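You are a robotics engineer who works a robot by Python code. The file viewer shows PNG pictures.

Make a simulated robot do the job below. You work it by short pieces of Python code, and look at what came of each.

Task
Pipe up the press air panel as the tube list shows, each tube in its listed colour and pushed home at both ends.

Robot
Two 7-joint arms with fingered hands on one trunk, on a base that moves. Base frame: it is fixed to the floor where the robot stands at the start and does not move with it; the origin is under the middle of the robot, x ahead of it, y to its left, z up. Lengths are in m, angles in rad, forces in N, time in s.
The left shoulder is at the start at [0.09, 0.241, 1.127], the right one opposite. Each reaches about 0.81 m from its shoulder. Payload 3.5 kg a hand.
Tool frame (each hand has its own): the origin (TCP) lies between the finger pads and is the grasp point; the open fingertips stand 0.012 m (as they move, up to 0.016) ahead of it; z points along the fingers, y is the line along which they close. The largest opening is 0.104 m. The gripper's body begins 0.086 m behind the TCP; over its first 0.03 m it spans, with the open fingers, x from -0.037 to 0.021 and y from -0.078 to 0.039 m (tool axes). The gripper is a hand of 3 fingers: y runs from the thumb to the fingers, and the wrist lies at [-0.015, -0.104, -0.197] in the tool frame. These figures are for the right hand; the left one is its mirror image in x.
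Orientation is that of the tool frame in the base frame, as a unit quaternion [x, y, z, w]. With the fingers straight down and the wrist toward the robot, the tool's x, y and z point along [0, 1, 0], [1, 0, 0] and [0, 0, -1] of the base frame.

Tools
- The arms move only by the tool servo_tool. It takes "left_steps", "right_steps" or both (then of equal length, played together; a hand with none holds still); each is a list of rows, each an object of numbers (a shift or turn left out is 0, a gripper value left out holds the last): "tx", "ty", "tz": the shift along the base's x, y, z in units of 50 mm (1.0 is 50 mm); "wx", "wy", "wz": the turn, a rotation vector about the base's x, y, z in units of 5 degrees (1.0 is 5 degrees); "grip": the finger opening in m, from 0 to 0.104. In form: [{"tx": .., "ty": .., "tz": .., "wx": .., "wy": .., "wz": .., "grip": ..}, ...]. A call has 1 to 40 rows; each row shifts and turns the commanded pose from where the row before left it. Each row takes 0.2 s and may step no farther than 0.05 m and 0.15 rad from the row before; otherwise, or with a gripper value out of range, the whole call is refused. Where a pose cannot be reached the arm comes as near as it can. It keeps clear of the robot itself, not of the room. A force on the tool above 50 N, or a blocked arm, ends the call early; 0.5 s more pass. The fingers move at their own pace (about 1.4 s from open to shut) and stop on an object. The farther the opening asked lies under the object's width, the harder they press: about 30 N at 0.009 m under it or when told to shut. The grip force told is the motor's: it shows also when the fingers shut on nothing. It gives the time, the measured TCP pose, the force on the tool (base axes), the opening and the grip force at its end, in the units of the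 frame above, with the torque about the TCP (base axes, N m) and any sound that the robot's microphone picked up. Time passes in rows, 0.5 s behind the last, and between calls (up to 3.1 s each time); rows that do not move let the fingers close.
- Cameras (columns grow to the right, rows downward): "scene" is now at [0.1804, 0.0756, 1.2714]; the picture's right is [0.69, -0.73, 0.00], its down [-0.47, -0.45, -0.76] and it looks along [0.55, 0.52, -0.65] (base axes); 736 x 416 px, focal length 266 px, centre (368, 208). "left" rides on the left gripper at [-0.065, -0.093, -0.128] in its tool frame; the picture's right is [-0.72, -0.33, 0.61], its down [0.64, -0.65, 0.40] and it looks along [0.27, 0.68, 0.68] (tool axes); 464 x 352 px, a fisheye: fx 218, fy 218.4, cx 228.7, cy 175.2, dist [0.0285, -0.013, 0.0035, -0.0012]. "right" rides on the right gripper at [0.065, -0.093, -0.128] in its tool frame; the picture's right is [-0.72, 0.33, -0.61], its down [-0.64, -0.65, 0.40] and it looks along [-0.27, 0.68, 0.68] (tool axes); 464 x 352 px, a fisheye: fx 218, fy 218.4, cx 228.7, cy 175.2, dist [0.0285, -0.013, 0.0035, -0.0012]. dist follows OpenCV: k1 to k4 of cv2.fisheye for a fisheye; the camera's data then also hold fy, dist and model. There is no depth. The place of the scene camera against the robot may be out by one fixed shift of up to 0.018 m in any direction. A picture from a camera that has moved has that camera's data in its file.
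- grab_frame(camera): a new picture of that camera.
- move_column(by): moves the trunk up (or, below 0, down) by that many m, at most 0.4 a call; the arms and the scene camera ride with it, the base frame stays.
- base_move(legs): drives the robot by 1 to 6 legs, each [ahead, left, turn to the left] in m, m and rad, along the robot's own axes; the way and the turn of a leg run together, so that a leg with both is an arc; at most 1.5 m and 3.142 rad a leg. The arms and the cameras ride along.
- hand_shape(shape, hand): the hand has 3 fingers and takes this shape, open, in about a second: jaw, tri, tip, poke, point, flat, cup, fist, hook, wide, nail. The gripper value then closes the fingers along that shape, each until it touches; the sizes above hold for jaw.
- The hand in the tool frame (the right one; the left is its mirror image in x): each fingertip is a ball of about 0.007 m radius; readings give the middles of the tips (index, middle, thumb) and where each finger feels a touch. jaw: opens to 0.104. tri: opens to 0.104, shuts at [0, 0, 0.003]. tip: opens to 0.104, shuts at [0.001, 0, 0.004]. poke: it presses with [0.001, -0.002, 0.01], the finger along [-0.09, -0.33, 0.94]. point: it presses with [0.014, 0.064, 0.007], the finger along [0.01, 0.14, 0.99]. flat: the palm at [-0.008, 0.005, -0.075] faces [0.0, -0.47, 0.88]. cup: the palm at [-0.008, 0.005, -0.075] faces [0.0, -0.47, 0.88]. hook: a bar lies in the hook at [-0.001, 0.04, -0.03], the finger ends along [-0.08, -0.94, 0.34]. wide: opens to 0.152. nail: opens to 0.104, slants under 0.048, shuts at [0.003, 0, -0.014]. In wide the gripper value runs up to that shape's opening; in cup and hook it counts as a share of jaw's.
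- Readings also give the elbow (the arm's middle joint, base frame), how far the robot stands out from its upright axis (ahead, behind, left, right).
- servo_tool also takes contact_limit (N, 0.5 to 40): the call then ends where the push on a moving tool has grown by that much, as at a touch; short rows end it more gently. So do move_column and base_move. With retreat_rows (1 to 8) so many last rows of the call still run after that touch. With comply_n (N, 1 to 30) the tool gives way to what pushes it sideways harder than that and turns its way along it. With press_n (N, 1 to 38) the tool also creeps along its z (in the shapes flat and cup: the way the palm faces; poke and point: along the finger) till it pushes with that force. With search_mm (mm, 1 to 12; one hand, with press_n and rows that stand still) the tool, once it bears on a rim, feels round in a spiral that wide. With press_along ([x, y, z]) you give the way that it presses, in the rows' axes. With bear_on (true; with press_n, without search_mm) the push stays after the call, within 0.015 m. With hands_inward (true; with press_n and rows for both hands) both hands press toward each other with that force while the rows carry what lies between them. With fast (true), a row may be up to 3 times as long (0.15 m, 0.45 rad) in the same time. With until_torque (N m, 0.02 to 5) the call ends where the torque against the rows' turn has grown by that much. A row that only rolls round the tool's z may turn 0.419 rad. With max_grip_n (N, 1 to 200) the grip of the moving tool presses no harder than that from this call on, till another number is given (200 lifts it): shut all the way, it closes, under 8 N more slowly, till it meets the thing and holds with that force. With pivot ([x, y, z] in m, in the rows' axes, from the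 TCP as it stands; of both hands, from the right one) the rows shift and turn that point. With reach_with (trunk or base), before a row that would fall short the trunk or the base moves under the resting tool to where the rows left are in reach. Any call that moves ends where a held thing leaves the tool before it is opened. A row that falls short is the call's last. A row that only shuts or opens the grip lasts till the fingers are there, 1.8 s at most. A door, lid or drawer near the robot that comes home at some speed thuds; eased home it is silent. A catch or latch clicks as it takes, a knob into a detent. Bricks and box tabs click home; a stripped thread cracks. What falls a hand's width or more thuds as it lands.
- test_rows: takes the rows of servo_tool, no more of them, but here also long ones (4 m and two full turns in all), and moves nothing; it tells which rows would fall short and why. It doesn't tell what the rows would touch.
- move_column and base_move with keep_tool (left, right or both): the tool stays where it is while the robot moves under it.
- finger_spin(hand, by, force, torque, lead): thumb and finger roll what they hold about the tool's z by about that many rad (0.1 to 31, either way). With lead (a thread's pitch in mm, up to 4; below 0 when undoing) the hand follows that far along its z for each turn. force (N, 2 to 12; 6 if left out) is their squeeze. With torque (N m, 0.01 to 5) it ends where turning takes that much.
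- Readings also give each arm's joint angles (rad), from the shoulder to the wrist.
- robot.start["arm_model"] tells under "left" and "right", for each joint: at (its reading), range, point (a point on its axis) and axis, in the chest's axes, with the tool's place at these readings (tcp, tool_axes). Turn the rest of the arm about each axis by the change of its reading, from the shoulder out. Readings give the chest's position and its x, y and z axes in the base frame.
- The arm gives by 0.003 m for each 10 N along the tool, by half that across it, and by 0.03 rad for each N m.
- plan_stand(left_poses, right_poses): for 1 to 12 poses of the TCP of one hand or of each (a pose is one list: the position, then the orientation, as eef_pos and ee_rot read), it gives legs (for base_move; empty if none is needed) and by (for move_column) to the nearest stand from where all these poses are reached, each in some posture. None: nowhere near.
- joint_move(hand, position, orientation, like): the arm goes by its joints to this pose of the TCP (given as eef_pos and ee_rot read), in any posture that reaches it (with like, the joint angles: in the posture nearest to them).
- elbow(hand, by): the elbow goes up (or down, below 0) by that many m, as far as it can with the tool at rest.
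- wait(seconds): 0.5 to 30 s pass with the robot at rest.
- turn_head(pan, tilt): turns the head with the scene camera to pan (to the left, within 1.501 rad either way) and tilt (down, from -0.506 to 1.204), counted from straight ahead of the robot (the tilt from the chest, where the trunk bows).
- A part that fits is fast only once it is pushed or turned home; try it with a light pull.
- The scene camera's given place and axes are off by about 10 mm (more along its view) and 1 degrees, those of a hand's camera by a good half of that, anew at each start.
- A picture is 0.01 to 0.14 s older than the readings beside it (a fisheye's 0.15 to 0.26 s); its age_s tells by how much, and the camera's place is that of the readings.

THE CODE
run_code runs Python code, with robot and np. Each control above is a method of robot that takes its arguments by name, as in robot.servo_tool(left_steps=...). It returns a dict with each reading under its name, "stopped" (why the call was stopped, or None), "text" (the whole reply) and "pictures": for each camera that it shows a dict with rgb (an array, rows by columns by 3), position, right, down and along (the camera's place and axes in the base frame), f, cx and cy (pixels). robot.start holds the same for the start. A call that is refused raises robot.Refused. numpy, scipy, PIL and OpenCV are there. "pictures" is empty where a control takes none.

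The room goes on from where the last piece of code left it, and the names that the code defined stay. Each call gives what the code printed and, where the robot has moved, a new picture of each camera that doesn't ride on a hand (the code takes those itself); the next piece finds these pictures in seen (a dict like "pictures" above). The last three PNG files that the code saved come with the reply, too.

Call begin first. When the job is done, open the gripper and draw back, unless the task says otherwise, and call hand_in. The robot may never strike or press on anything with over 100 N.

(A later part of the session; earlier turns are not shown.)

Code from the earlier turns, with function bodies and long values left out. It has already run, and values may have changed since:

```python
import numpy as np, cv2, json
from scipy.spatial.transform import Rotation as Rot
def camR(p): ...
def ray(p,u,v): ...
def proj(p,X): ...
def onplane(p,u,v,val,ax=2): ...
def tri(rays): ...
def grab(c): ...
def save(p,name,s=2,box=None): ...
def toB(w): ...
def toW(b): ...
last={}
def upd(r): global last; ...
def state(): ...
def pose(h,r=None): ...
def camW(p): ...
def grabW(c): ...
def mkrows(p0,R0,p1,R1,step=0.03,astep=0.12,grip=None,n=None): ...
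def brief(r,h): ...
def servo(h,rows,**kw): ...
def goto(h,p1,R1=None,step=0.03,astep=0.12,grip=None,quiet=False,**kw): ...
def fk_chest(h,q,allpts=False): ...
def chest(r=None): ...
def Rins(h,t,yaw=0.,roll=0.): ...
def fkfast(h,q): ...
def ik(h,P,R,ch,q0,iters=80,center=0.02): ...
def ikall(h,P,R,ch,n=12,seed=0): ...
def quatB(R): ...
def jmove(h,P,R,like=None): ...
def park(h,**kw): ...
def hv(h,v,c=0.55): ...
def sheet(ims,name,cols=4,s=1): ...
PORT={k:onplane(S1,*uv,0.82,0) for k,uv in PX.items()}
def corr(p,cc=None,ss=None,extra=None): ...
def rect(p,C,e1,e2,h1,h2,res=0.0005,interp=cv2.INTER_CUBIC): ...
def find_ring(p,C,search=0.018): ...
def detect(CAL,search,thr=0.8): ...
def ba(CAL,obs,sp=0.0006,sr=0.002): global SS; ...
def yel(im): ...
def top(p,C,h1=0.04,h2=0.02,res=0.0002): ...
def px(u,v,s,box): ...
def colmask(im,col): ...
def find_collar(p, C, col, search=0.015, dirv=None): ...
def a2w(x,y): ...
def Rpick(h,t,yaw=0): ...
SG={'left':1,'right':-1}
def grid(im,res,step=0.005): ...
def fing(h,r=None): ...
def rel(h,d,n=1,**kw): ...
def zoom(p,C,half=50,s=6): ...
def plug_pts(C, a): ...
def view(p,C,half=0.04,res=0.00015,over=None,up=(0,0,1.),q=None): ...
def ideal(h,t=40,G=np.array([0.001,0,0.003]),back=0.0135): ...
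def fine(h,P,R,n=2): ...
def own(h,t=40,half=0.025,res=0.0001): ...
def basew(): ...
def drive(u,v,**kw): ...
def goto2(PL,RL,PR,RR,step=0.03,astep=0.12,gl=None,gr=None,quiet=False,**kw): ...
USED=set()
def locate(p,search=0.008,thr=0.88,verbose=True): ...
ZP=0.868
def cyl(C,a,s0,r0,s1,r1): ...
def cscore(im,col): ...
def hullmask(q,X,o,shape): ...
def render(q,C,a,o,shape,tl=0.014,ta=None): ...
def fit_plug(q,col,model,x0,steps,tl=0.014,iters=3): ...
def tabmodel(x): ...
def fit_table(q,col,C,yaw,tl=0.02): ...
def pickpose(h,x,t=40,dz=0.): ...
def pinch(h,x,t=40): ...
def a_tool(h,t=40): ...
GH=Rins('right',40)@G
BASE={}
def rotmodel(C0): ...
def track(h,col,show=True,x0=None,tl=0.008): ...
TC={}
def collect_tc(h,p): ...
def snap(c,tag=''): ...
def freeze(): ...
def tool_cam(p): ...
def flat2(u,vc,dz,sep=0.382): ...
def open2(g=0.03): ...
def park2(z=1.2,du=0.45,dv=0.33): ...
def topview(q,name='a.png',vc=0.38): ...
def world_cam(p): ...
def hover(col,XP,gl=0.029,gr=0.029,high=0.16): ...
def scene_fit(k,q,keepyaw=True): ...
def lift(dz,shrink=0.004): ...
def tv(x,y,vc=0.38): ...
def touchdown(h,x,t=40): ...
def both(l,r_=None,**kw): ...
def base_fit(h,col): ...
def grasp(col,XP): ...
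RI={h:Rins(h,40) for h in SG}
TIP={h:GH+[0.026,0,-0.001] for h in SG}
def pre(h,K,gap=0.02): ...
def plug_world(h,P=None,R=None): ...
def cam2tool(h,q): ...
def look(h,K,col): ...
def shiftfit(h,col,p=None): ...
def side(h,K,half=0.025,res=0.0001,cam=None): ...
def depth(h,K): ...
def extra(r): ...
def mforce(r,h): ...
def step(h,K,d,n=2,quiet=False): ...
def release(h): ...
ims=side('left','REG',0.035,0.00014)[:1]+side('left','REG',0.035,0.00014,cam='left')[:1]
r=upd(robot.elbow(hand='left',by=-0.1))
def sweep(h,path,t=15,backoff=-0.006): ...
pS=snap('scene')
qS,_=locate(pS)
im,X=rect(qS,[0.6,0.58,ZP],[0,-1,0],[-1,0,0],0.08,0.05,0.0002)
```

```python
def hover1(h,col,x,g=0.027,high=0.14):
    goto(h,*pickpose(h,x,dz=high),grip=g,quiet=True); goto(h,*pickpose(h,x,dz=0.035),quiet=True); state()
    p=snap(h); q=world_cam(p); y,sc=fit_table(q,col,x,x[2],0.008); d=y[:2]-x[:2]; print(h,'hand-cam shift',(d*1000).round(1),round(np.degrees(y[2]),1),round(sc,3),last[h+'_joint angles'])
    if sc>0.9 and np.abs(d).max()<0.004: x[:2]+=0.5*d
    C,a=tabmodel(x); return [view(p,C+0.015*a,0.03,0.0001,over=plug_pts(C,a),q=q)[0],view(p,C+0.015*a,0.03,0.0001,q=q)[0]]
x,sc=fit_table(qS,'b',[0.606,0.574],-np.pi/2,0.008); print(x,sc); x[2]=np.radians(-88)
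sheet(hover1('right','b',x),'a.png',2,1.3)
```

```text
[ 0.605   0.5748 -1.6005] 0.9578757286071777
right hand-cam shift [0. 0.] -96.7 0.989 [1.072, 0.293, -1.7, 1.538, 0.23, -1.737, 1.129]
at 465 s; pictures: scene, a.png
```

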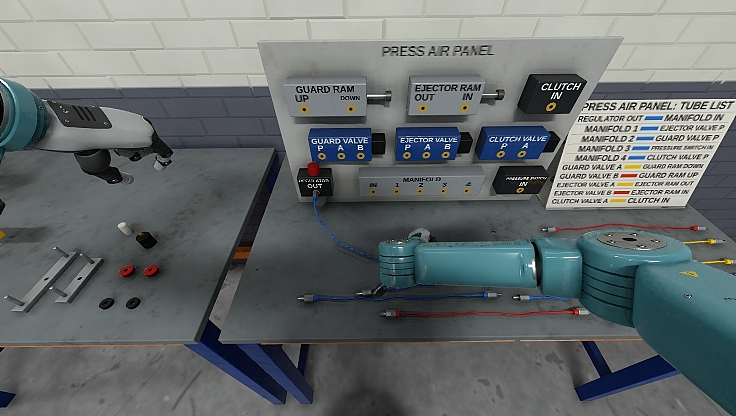

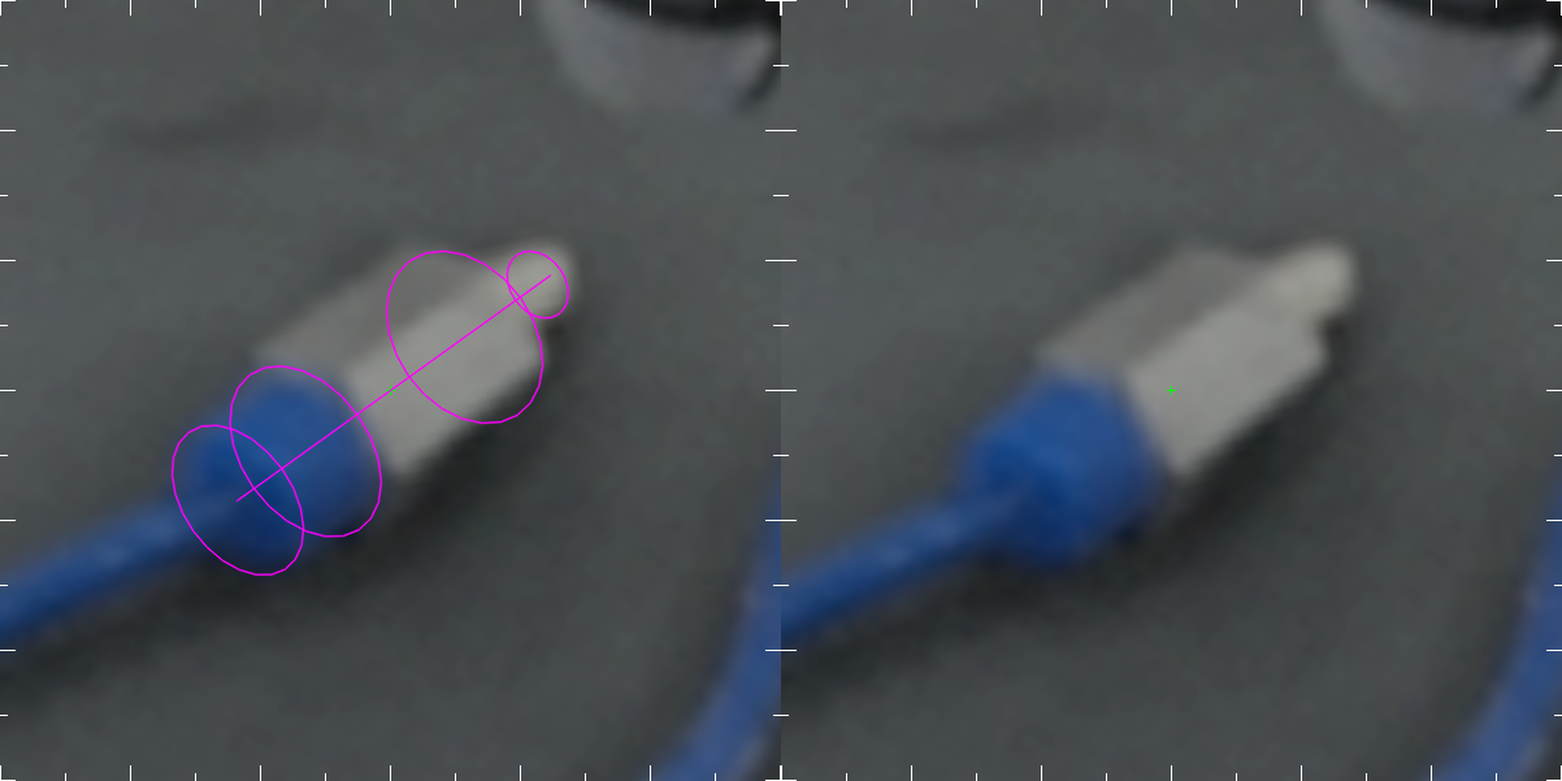

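```python
def touchdown(h,x,t=40,up=0.0007):
    P,R=pickpose(h,x,t)
    goto(h,P+[0,0,0.005],R,step=0.004,quiet=True)
    p0=pose(h)[0]
    r=servo(h,mkrows(p0,R,[P[0],P[1],P[2]-0.005],R,n=6),contact_limit=2.0); zt=pose(h)[0][2]
    print(h,'touch z',round(zt,4),bool(r['stopped']),'xy err',((pose(h)[0]-P)[:2]*1000).round(1))
    servo(h,[{'tz':up/0.05}]); return zt
def grasp1(h,col,x):
    goto(h,*pickpose(h,x,dz=0.012),step=0.01,quiet=True); touchdown(h,x)
    servo(h,[{'grip':0.023}]); r=servo(h,[{'grip':0.0},{},{},{},{}]); brief(r,h); fing(h); state()
    BASE[h]=base_fit(h,col)[0]
def tcp_est(h):
    p=snap(h); q=corr(p); P,R=pose(h); Ri=R@RI[h].T
    return 0.5*(P+q['position']-Ri@TC[h][:3])
def align(h,K,gap=0.012,off=(0,0),n=3):
    T=pre(h,K,gap)+[0,off[0],off[1]]
    goto(h,T,RI[h],step=0.01,quiet=True); acc=[]
    for i in range(n):
        e=T-tcp_est(h); R=pose(h)[1]; w=Rot.from_matrix(RI[h]@R.T).as_rotvec()
        g=[0.8,0.5,0.35,0.3][i]
        dp=toB(e*g)/0.05; dw=toB(w*g)/np.radians(5)
        servo(h,[dict(zip(['tx','ty','tz','wx','wy','wz'],map(float,np.r_[dp,dw]))),{}]); acc.append((e*1000).round(1))
    print('align errs',[a.tolist() for a in acc],'final',((T-tcp_est(h))*1000).round(1),last['stopped'] or '')
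def viewer(h,K,dv=0.16,dz=0.055):
    s=SG[h]; return np.array([0.752,PORT[K][1]+s*dv,PORT[K][2]+dz]),Rins(h,52,8*s)
grasp1('right','b',x); h='right'
rel(h,[0,0.004,0.025],4); rel(h,[0.01,0.03,0.06],4); fing(h)
goto(h,[0.70,0.69,0.99],RI[h],step=0.015,astep=0.1); fing(h)
drive(0.19,0.76)
goto('left',[0.70,0.90,1.08],Rins('left',45,10),quiet=True); goto('left',*viewer('left','M_IN',0.16,0.065),quiet=True)
goto(h,pre(h,'M_IN',0.03),RI[h],step=0.015,quiet=True); align(h,'M_IN'); fing(h); shiftfit(h,'b')
sheet(side(h,'M_IN'),'a.png',2,1.5)
```

```text
right touch z 0.8714 True xy err [-0.1  0.7]
right t 471.7 pos [0.6055 0.5637 0.8721] F [-0.1  0.  -0.4] w 0.0173 gf 25.6 stop None
  tips [[0.0002, 0.0123, 0.002], [-0.0097, -0.0017, -0.0577], [-0.0004, -0.012, 0.0008]] touch [[0.0015, 0.0069, 0.0019], None, [0.0009, -0.0082, 0.0024]] w 0.0173 gf 25.6
right base collar rel pinch [-10.7   2.3  -0.4] tube yaw -2.9 sc 0.971
right t 473.5 pos [0.6055 0.5684 0.8967] F [-0.1 -0.4 -0.1] w 0.0172 gf 25.7 stop None
right t 474.7 pos [0.6157 0.5977 0.958 ] F [-0.6  0.3  0. ] w 0.0154 gf 25.0 stop None
  tips [[0.0023, 0.0123, 0.0026], [-0.0097, -0.0017, -0.0577], [0.0016, -0.0122, 0.0006]] touch [[0.002, 0.0084, 0.0028], None, [0.0021, -0.0081, 0.0014]] w 0.0154 gf 25.0
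right t 478.5 pos [0.6995 0.691  0.9895] F [ 0.7  0.2 -0.2] w 0.0151 gf 13.6 stop None
  tips [[0.0023, 0.0123, 0.0026], [-0.0085, -0.0028, -0.0592], [0.002, -0.012, 0.0019]] touch [[0.0019, 0.0081, 0.004], None, [0.0038, -0.007, 0.0035]] w 0.0151 gf 13.6
base [0.1905 0.7621 0.0024] None
align errs [[-2.4, -2.5, -0.3], [-0.3, -0.1, -1.3], [-0.5, -0.0, 0.2]] final [-0.4  0.   0.3] 
  tips [[0.0021, 0.0123, 0.0033], [-0.0085, -0.0028, -0.0592], [0.0005, -0.013, 0.0022]] touch [[0.0018, 0.0078, 0.0044], None, [0.0007, -0.0088, 0.0031]] w 0.0149 gf 13.4
right t 487.5 collar shift right/down mm [1.01 1.49] 0.962
view from left dist 0.326 dir [ 0.64 -0.71 -0.3 ]
at 488 s; pictures: scene, a.png
```

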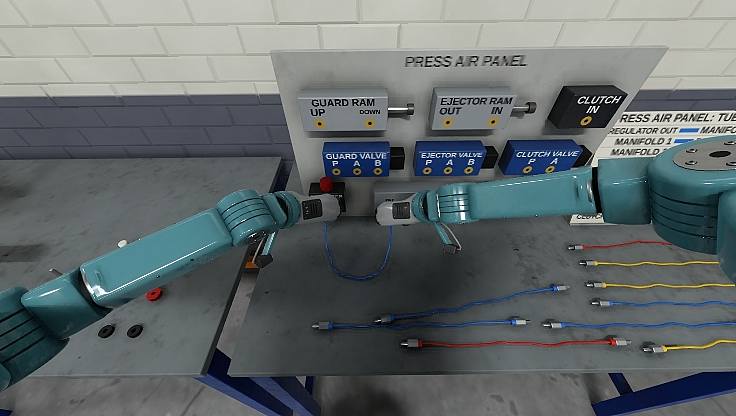

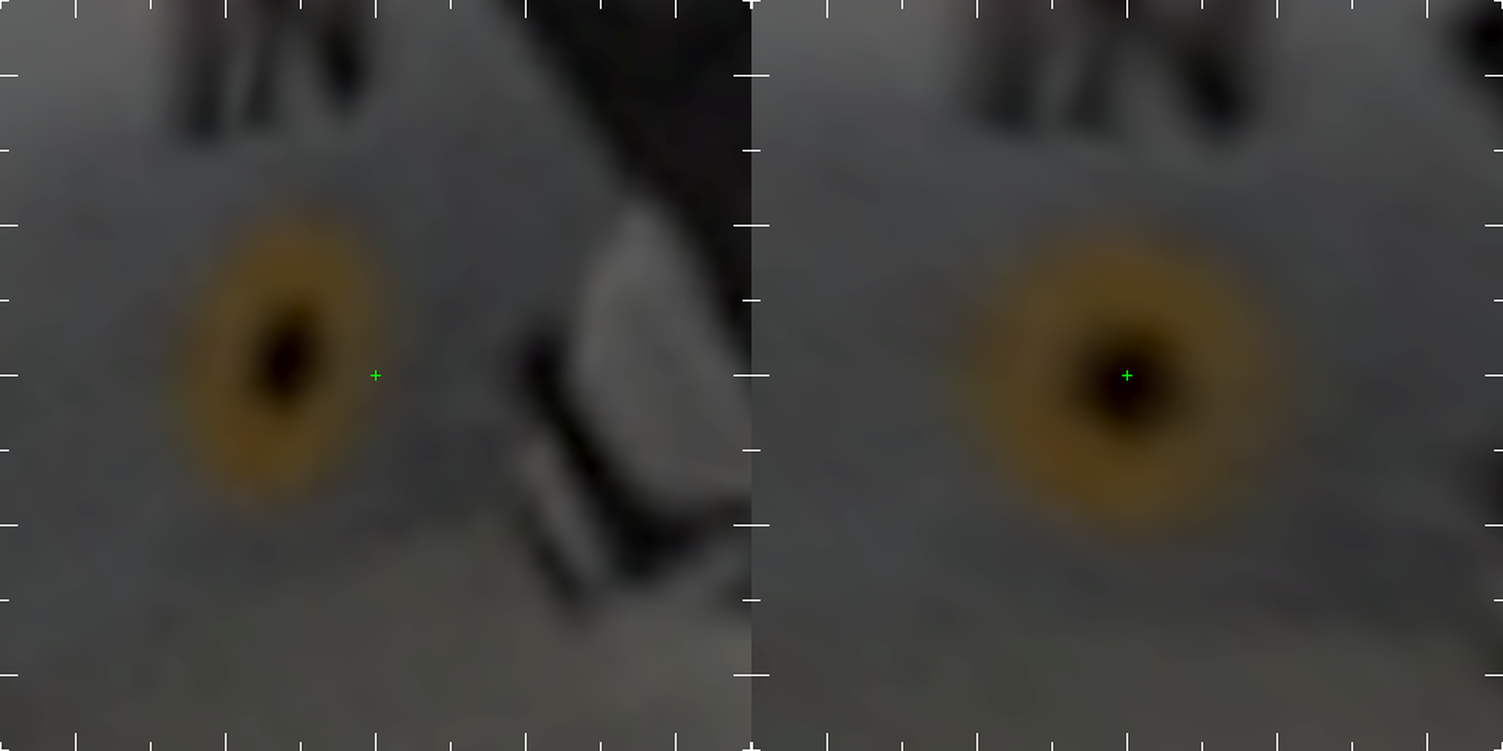

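```python
def probe(h,K,dist=0.022):
    r=rel(h,[dist,0,0],int(dist/0.0018),contact_limit=2.5); d=depth(h,K); print('probe depth %.1f'%(d*1000),'lat',((pose(h)[0]+TIP[h]-PORT[K])[1:]*1000).round(1),r.get('heard','')); return d
d=probe(h,'M_IN'); fing(h); shiftfit(h,'b')
sheet(side(h,'M_IN'),'a.png',2,1.5)
```

```text
right t 490.5 pos [0.7846 0.7101 0.9483] F [-1.3 -0.1  0.4] w 0.013 gf 18.0 stop stopped in row 12 (right hand): the force on the tool changed by as much as was asked; the commanded pose now lies on the row's line, as far along as the tool got
probe depth 4.7 lat [-0.4 -0.3] 
  tips [[0.0019, 0.0115, 0.0033], [-0.0092, -0.0022, -0.0583], [0.0003, -0.0121, 0.002]] touch [[0.0029, 0.0069, 0.0041], None, [0.0025, -0.0076, 0.0038]] w 0.013 gf 18.0
right t 490.5 collar shift right/down mm [0.41 4.06] 0.963
view from left dist 0.326 dir [ 0.64 -0.71 -0.3 ]
at 491 s; pictures: scene, a.png
```

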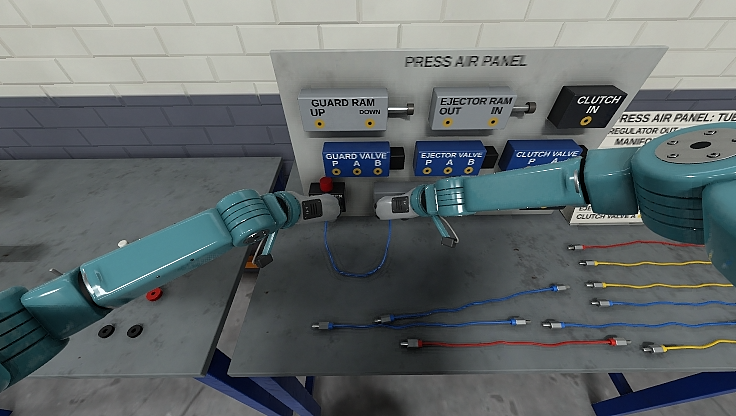

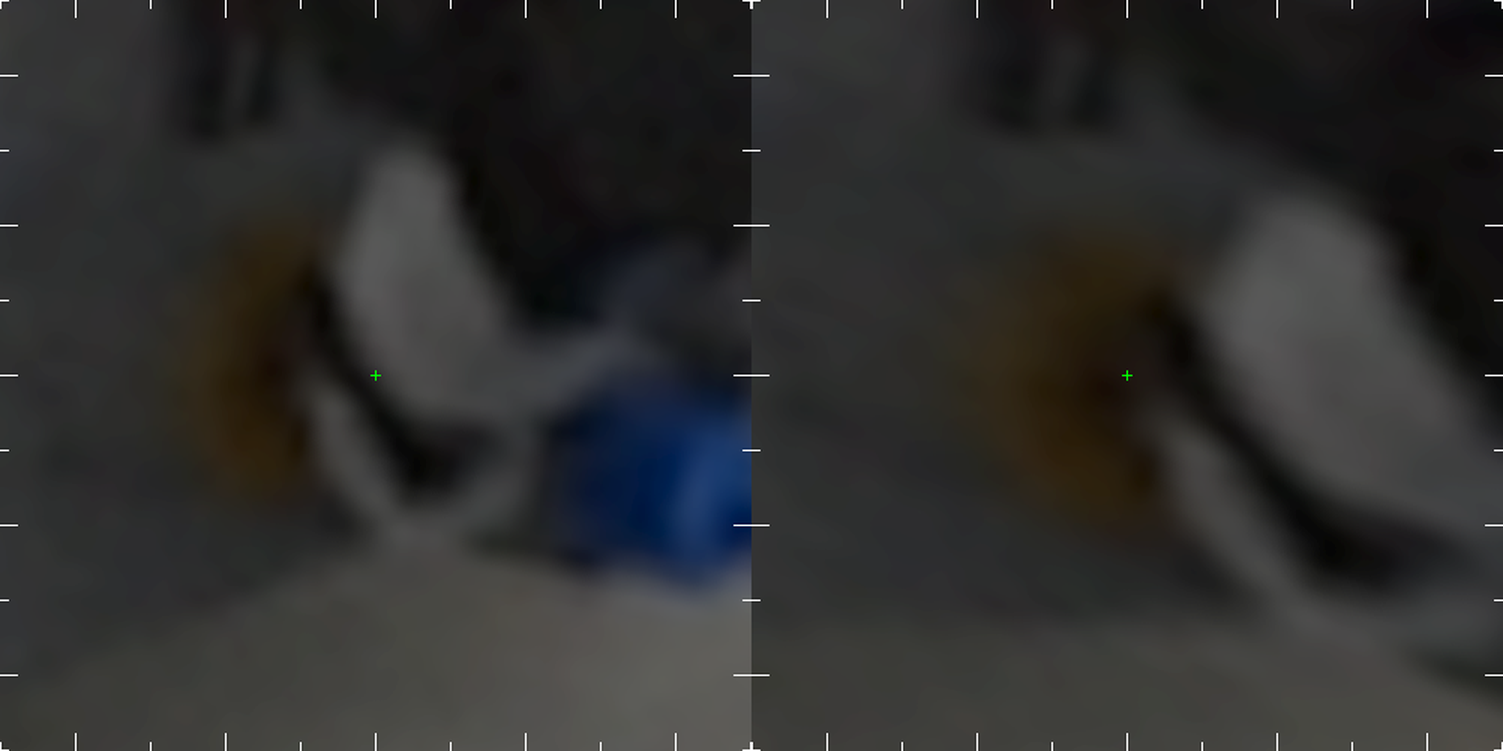

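```python
def push(h,K,fmax=22,nmax=22):
    F=np.zeros(3); snapd=False; log=[]
    for i in range(nmax):
        lat=np.clip(0.00025*np.sign(F[1:])*np.maximum(np.abs(F[1:])-1.0,0),-0.001,0.001)
        r,F=step(h,K,[0.002 if F[0]>-10 else 0.0015,lat[0],lat[1]],quiet=True)
        log.append('%.1f:%s%s'%(depth(h,K)*1000,F.round(0).astype(int).tolist(),(' '+r['heard']) if r.get('heard') else ''))
        if r['stopped']: print('STOP',r['stopped']); break
        if snapd and F[0]<-13: break
        if 'snap' in (r.get('heard') or ''): snapd=True; d0=depth(h,K)
        if F[0]<-fmax or depth(h,K)>0.024: break
    print('push',' | '.join(log),'snap' if snapd else 'NO SNAP'); return snapd,F
def pulltest(h,K,F):
    log=[]
    for i in range(12):
        r,F=step(h,K,[-0.003 if F[0]<-5 else -0.0015,0,0],quiet=True); log.append('%.1f:%.1f'%(depth(h,K)*1000,F[0]))
        if F[0]>2.5 or depth(h,K)<0.008: break
    ok=F[0]>2.5; print('pull',' | '.join(log),'holds' if ok else 'LOOSE')
    step(h,K,[0.0015,0,0],quiet=True); return ok
ok,F=push(h,'M_IN'); fing(h); shiftfit(h,'b')
if ok and pulltest(h,'M_IN',F):
    release(h); USED.add('M_IN'); state()
sheet(side(h,'M_IN',0.035,0.00014)[:1]+side(h,'M_IN',0.035,0.00014,cam=h)[:1],'b.png',2,1.5); print(last['right_joint angles'])
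```

```text
push 5.3:[-3, 0, 1] | 8.5:[-4, 0, 0] | 9.5:[-6, 1, 1] | 9.3:[-8, 0, 1] | 9.8:[-11, -1, 3] | 11.8:[-12, -2, 2] | 12.2:[-12, 0, 1] | 16.0:[-11, 0, 2] snap | 17.4:[-9, 0, 7] | 21.0:[-10, -1, 9] | 21.4:[-12, -1, 9] | 21.7:[-16, -2, 8] snap
  tips [[0.0016, 0.0068, 0.0025], [-0.0074, -0.0039, -0.051], [0.0021, -0.0048, -0.0002]] touch [[-0.0015, 0.0053, 0.0059], None, [-0.0006, -0.0061, 0.008]] w 0.0113 gf 4.6
right t 500.8 collar shift right/down mm [-3.07 12.75] 0.965
pull 21.5:-9.8 | 20.9:-4.5 | 19.1:-2.0 | 18.5:-0.1 | 18.3:1.1 | 16.2:1.8 | 14.7:2.3 | 13.2:1.7 | 11.6:1.2 | 9.9:1.3 | 8.8:1.4 | 5.5:1.7 LOOSE
view from left dist 0.326 dir [ 0.64 -0.7  -0.3 ]
view from right dist 0.191 dir [ 0.79  0.5  -0.36]
[1.525, 0.358, -2.162, 1.295, 0.641, -0.065, 0.112]
at 510 s; pictures: scene, b.png
```

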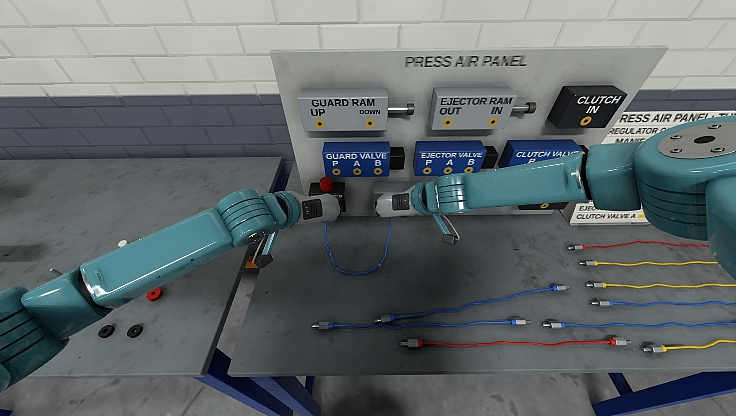

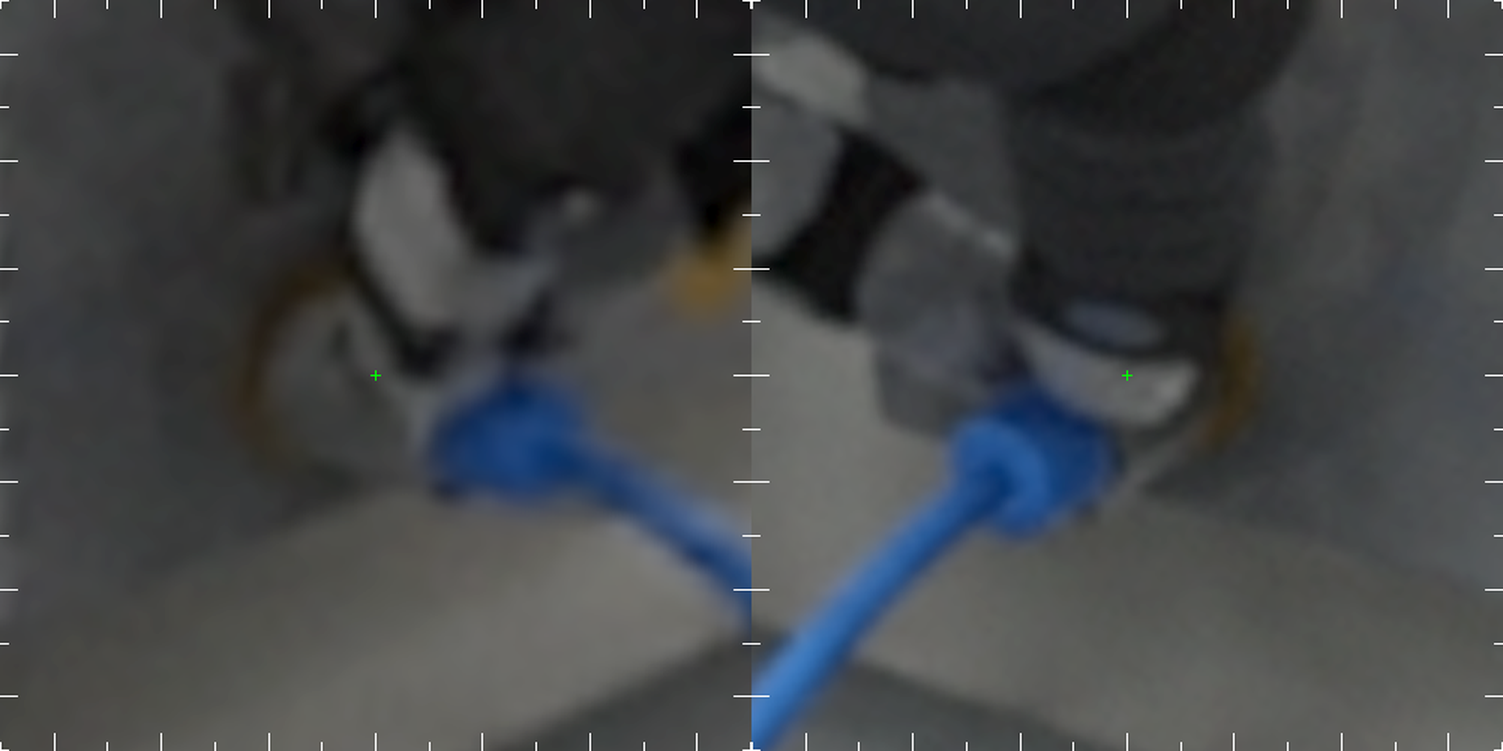

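```python
servo(h,[{'grip':0.028},{},{}])
goto(h,PORT['M_IN']+[-0.0165,0,0.003],RI[h],step=0.003); servo(h,[{'grip':0.0},{},{},{},{}]); fing(h)
ok=pulltest(h,'M_IN',np.zeros(3))
release(h); USED.add('M_IN'); state()
sheet(side(h,'M_IN',0.035,0.00014)[:1]+side(h,'M_IN',0.035,0.00014,cam=h)[:1],'b.png',2,1.5)
def fixelbow(h):
    if last[h+'_joint angles'][2]<-1.75: upd(robot.elbow(hand=h,by=-0.1))
goto2([0.70,0.92,1.09],RI['left'],[0.70,0.66,1.09],RI['right'],quiet=True)
for hh in SG: fixelbow(hh)
park2(); drive(0.03,0.655); state(); pS=snap('scene'); qS,_=locate(pS); topview(qS); print(last['left_joint angles'],last['right_joint angles'])
```

```text
right t 512.7 pos [0.791  0.711  0.9469] F [ 1.4 -0.1  0.6] w 0.027 gf 0.0 stop None
  tips [[0.0038, 0.0093, 0.0037], [-0.0089, -0.002, -0.0594], [0.0, -0.0138, 0.0017]] touch [[0.0042, 0.0045, 0.004], None, [0.0008, -0.0098, 0.0028]] w 0.0103 gf 24.9
pull 11.4:1.9 | 11.2:4.6 holds
right t 520.4 pos [0.7789 0.7113 0.9693] F [-0.1 -0.7 -0.6] w 0.029 gf 0.0 stop None
right t 521.5 pos [0.7385 0.7117 1.0182] F [-0.4 -0.7  0.4] w 0.029 gf 0.1 stop None
view from left dist 0.326 dir [ 0.64 -0.71 -0.3 ]
view from right dist 0.257 dir [ 0.78  0.35 -0.51]
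base [ 0.0271  0.6598 -0.0026] None
locate scene 18 extra mm/mrad [ 0.1  0.1 -0.1 -0.2  0.2 -0.5] mean off [0.  0.3 0.2] rms 0.05
[1.196, 1.36, -0.883, 2.253, 1.169, -1.197, -0.056] [1.607, 1.396, -1.337, 2.251, 1.187, -1.117, -0.024]
at 529 s; pictures: scene, b.png, a.png
```

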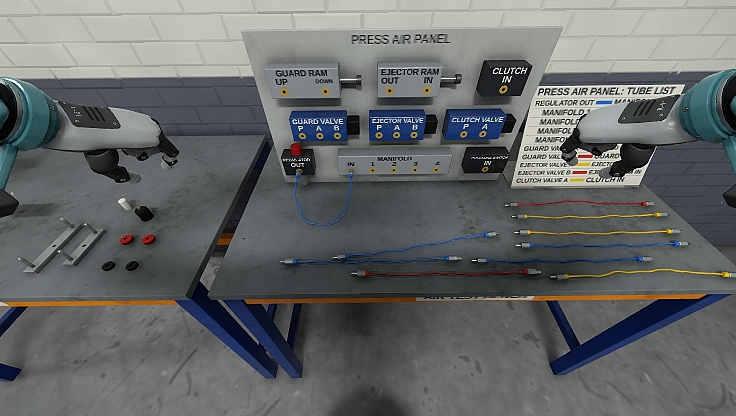

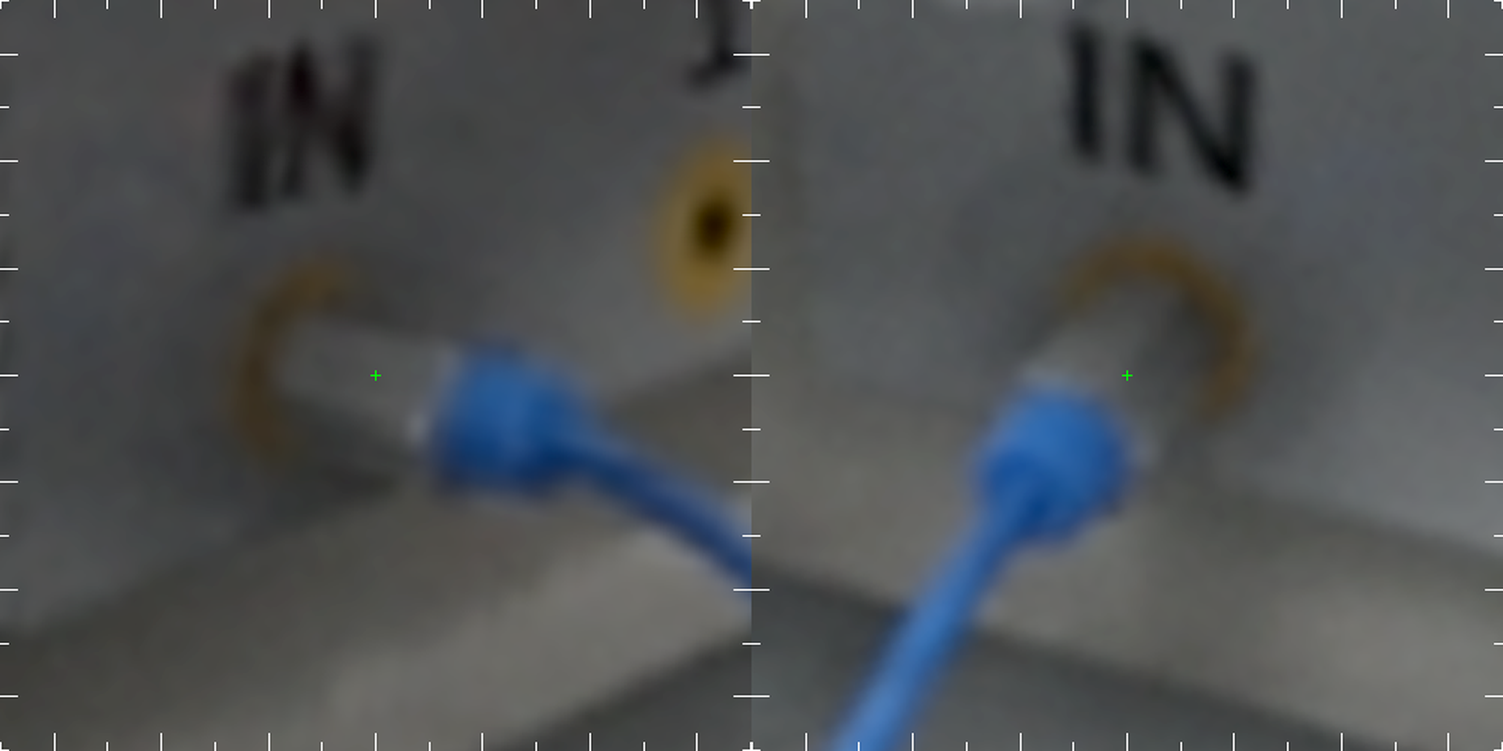

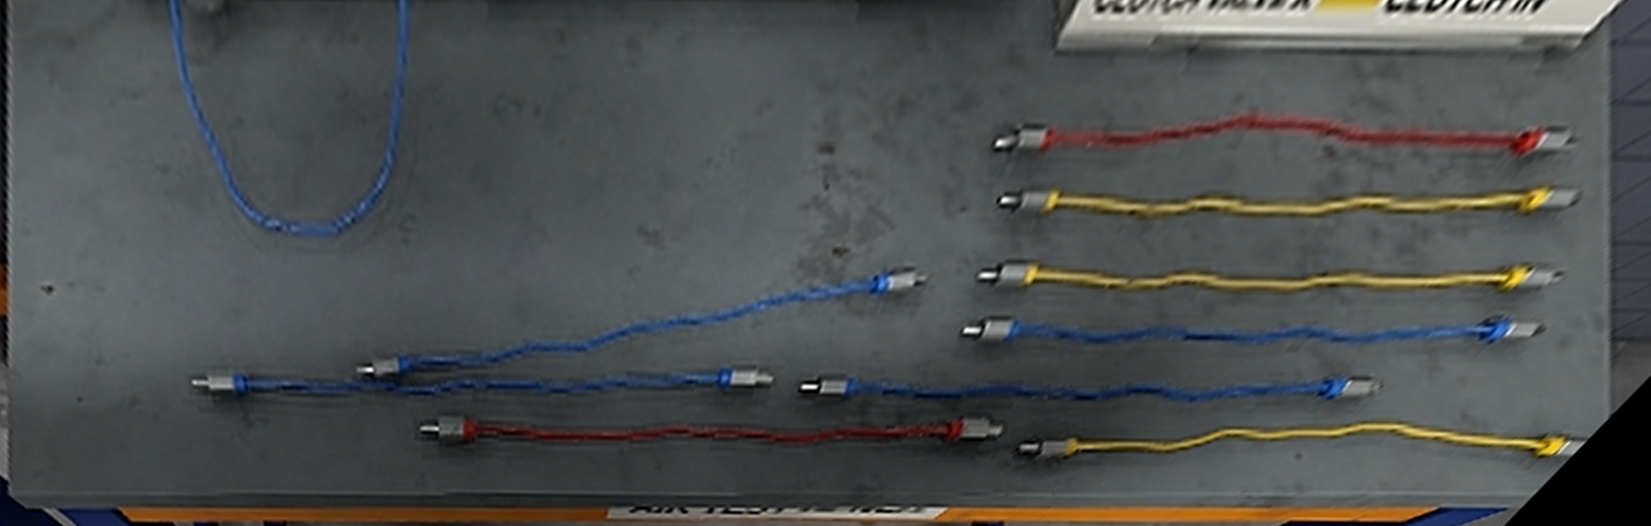

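```python
def grasp(col,XP):
    goto2(*pickpose('left',XP['left'],dz=0.012),*pickpose('right',XP['right'],dz=0.012),step=0.01,quiet=True)
    for h in SG: touchdown(h,XP[h])
    print('z',[round(float(pose(h)[0][2]),4) for h in SG])
    both([{'grip':0.023}]); r=both([{'grip':0.0},{},{},{},{}])
    for h in SG: brief(r,h); fing(h)
    state()
    for h in SG: BASE[h]=base_fit(h,col)[0]
def ownview(h,half=0.025,res=0.000125):
    p=snap(h); return view(p,GH+[-0.004,0,0],half,res,q=tool_cam(p))[0]
def toU(vc,u=0.70,z=1.11,sep=0.17):
    pl,pr=pose('left')[0],pose('right')[0]; m=0.5*(pl+pr)
    goto2(*flat2(m[0],m[1],0.22,0.36),quiet=True)
    goto2([m[0]+0.02,m[1]+sep/2,z],RI['left'],[m[0]+0.02,m[1]-sep/2,z],RI['right'],step=0.02,astep=0.1,quiet=True)
XP=scene_fit('b3',qS); ims=hover('b',XP,0.028,0.028); grasp('b',XP); lift(0.10,0.008); state()
for h in SG: shiftfit(h,'b')
ims+=[ownview(h) for h in SG]; sheet(ims,'a.png',4)
```

```text
b3 left [0.5325 0.8472] 91.7 0.934
b3 right [0.5377 0.4615] -87.1 0.947
[0.906, 0.356, -1.419, 1.473, 0.035, -1.667, 0.92] [1.107, 0.375, -1.7, 1.468, 0.258, -1.616, 1.103]
left hand-cam shift [-0.6  0.3] dyaw -1.2 0.974
right hand-cam shift [ 0.8 -0. ] dyaw 2.3 0.985
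left touch z 0.8715 True xy err [-0.6  0. ]
right touch z 0.8707 True xy err [-0.   0.1]
z [0.8719, 0.8708]
left t 546.6 pos [0.5321 0.8569 0.8714] F [-1.3 -0.3  2.4] w 0.0104 gf 30.1 stop None
  tips [[-0.0016, 0.0126, 0.003], [0.0088, -0.0015, -0.0582], [-0.0004, -0.0114, 0.0019]] touch [[-0.0007, 0.0091, 0.0036], None, [-0.001, -0.0071, 0.0034]] w 0.0104 gf 30.1
right t 546.6 pos [0.539  0.4516 0.8729] F [-0.4  0.1  0.2] w 0.01 gf 30.0 stop None
  tips [[0.0029, 0.0105, 0.0037], [-0.0078, -0.0034, -0.0578], [-0.0013, -0.0128, 0.0023]] touch [[0.002, 0.0074, 0.004], None, [-0.0008, -0.0094, 0.001]] w 0.01 gf 30.0
left base collar rel pinch [-10.9  -1.4  -0. ] tube yaw 0.7 sc 0.95
right base collar rel pinch [-14.4  -2.1  -0.3] tube yaw 7.0 sc 0.947
  tips [[-0.0016, 0.0126, 0.003], [0.0088, -0.0015, -0.0582], [-0.0004, -0.0114, 0.0019]] touch [[-0.0012, 0.0088, 0.005], None, [-0.0017, -0.007, 0.0027]] w 0.0104 gf 29.8
  tips [[0.0016, 0.0108, 0.0042], [-0.0081, -0.002, -0.0594], [0.0023, -0.0145, 0.0031]] touch [[0.0016, 0.007, 0.0044], None, [0.0019, -0.0096, 0.0025]] w 0.0112 gf 13.0
left t 550.5 collar shift right/down mm [-0.08 -0.07] 0.947
right t 550.5 collar shift right/down mm [-1.93 -1.76] 0.941
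at 551 s; pictures: scene, a.png
```

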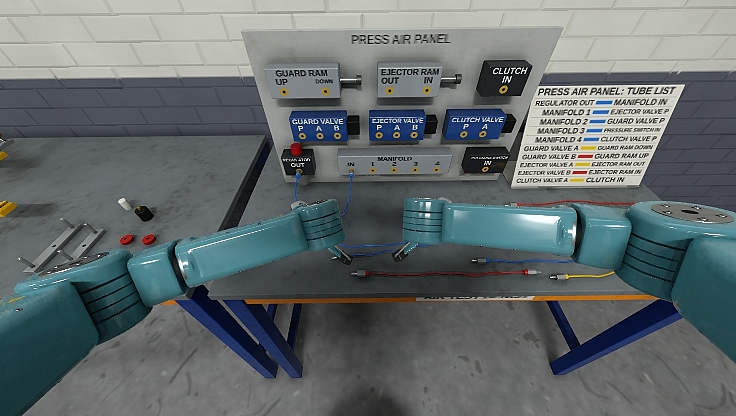

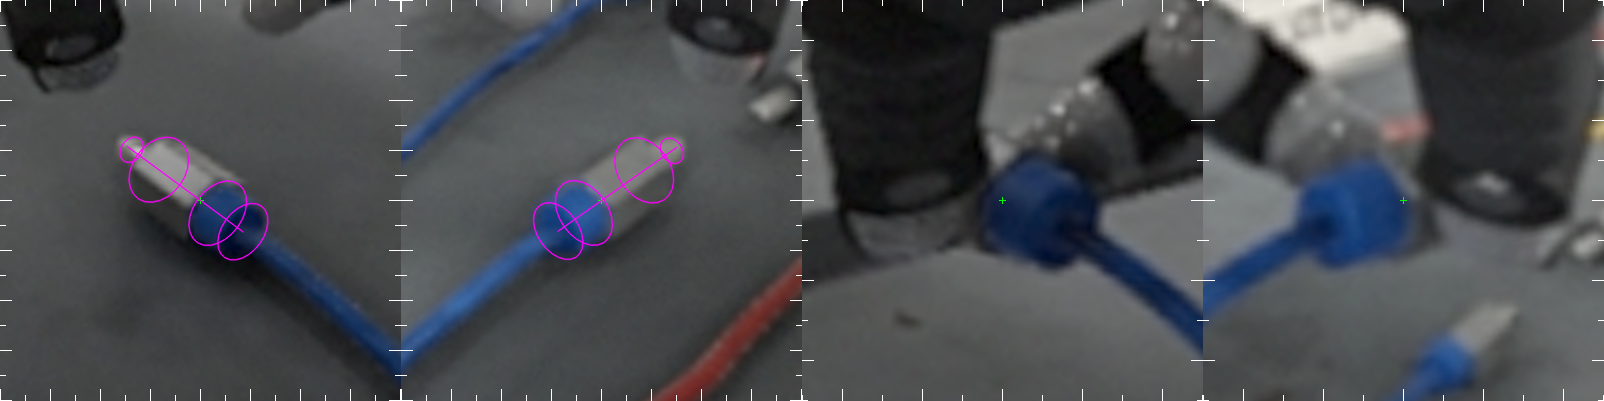

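```python
NOM=GH+[-0.0125,0,-0.001]
def nomshift(h,col):
    b=BASE[h]; BASE[h]=NOM; x=shiftfit(h,col); BASE[h]=b; return x
toU(0.66); drive(0.19,0.60)
goto2(pre('left','M1',0.05)+[0,0,0.06],RI['left'],[0.73,0.475,1.04],Rins('right',48,-5),step=0.02,quiet=True)
goto2(pre('left','M1',0.025),RI['left'],*viewer('right','M1',0.165,0.06),step=0.012,quiet=True)
align('left','M1')
for h in SG: fing(h); nomshift(h,'b')
ims=side('left','M1')[:1]
d=probe('left','M1'); nomshift('left','b'); ims+=side('left','M1')[:1]; ims.append(ownview('left',0.025,0.0001)); sheet(ims,'a.png',3,1.2)
```

```text
base [0.1951 0.6023 0.0044] None
align errs [[0.5, -0.4, -0.1], [-0.3, 1.0, 1.1], [0.2, -0.9, -1.2]] final [0.1 1.1 0.3] 
  tips [[-0.0008, 0.012, 0.0042], [0.0084, -0.0013, -0.0596], [0.0, -0.0111, 0.0032]] touch [[-0.0009, 0.0096, 0.0044], None, [-0.001, -0.0065, 0.0034]] w 0.01 gf 29.9
left t 564.2 collar shift right/down mm [ 0.06 -0.51] 0.961
  tips [[0.0016, 0.0108, 0.0042], [-0.0081, -0.002, -0.0594], [0.0007, -0.0137, 0.0029]] touch [[0.0006, 0.0065, 0.0039], None, [0.0012, -0.0096, 0.0025]] w 0.011 gf 13.6
right t 564.2 collar shift right/down mm [-0.62 -1.33] 0.946
view from right dist 0.328 dir [ 0.63  0.72 -0.27]
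left t 567.4 pos [0.7858 0.6453 0.9478] F [-0.3  0.  -1. ] w 0.01 gf 30.2 stop stopped in row 12 (left hand): the force on the tool changed by as much as was asked; the commanded pose now lies on the row's line, as far along as the tool got
probe depth 6.0 lat [-0.1 -0.9] 
left t 567.4 collar shift right/down mm [ 0.32 -0.59] 0.956
view from right dist 0.328 dir [ 0.63  0.72 -0.27]
at 568 s; pictures: scene, a.png
```

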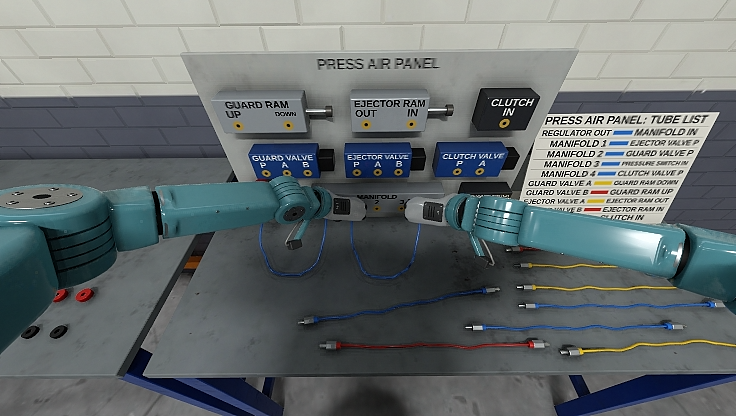

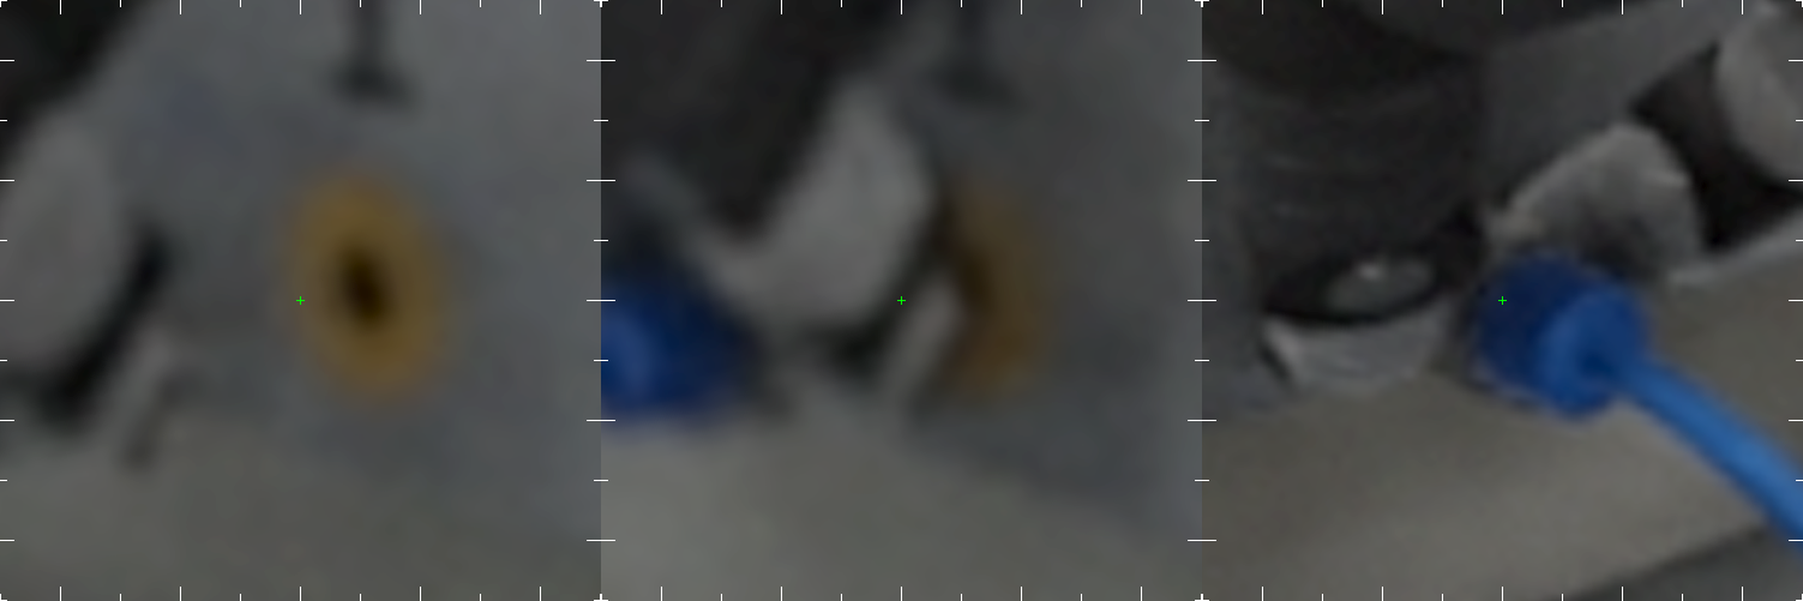

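```python
def push(h,K,fmax=22,nmax=22):
    F=np.zeros(3); snapd=False; log=[]
    for i in range(nmax):
        lat=np.clip(0.00025*np.sign(F[1:])*np.maximum(np.abs(F[1:])-1.5,0),-0.001,0.001); lat[1]=min(lat[1],0)
        r,F=step(h,K,[0.002 if F[0]>-10 else 0.0015,lat[0],lat[1]],quiet=True)
        log.append('%.1f:%s%s'%(depth(h,K)*1000,F.round(0).astype(int).tolist(),(' '+r['heard']) if r.get('heard') else ''))
        if r['stopped']: print('STOP',r['stopped']); break
        if 'snap' in (r.get('heard') or ''): snapd=True
        if snapd and F[0]<-10: break
        if F[0]<-fmax or depth(h,K)>0.022: break
    print('push',' | '.join(log),'snap' if snapd else 'NO SNAP'); return snapd,F
def release(h):
    servo(h,[{'grip':0.028},{},{}]); 
    for d in([-0.010,0,0.022],[-0.04,0,0.05]):
        dp=toB(d)/3/0.05; r=servo(h,[dict(tx=float(dp[0]),ty=float(dp[1]),tz=float(dp[2]))]*3)
        if r['stopped']: print('release',r['stopped'])
def home(h,K):
    ok,F=push(h,K); fing(h)
    if ok:
        ok=pulltest(h,K,F)
        if ok: release(h); USED.add(K); fixelbow(h)
    return ok
if home('left','M1'):
    P,R=viewer('left','EV_P',0.17,0.06)
    goto('left',P+[-0.03,0,0],R,step=0.02,quiet=True); goto('left',P,R,quiet=True)
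    goto('right',pre('right','EV_P',0.04)+[0,-0.03,0.01],RI['right'],step=0.012,quiet=True)
    align('right','EV_P'); fing('right'); nomshift('right','b')
    sheet(side('right','EV_P')[:1]+[ownview('right',0.025,0.0001)],'a.png',2,1.5)
```

```text
push 6.1:[-2, 0, -1] | 8.8:[-3, 0, -1] | 9.5:[-4, 1, 0] | 11.0:[-6, 0, 0] | 11.0:[-9, 0, 0] | 13.7:[-12, 0, 1] | 16.0:[-9, 0, 1] snap | 16.6:[-11, 0, 0] snap
  tips [[-0.0008, 0.0111, 0.0025], [0.0084, -0.0013, -0.0596], [-0.0007, -0.0123, 0.0028]] touch [[-0.0012, 0.0084, 0.0039], None, [-0.002, -0.0067, 0.0031]] w 0.0099 gf 30.1
pull 16.2:-7.2 | 15.8:-1.5 | 15.4:1.6 | 15.7:4.9 holds
align errs [[-2.4, -0.8, -0.0], [-0.7, 0.2, 0.1], [-0.5, 0.2, 0.3]] final [-0.5  0.2  0.3] 
  tips [[0.0016, 0.0108, 0.0042], [-0.0081, -0.002, -0.0594], [-0.0007, -0.0138, 0.0032]] touch [[0.0009, 0.0063, 0.0039], None, [0.0001, -0.0077, 0.0032]] w 0.011 gf 13.3
right t 591.4 collar shift right/down mm [-0.41 -1.77] 0.941
view from left dist 0.331 dir [ 0.63 -0.72 -0.28]
at 591 s; pictures: scene, a.png
```

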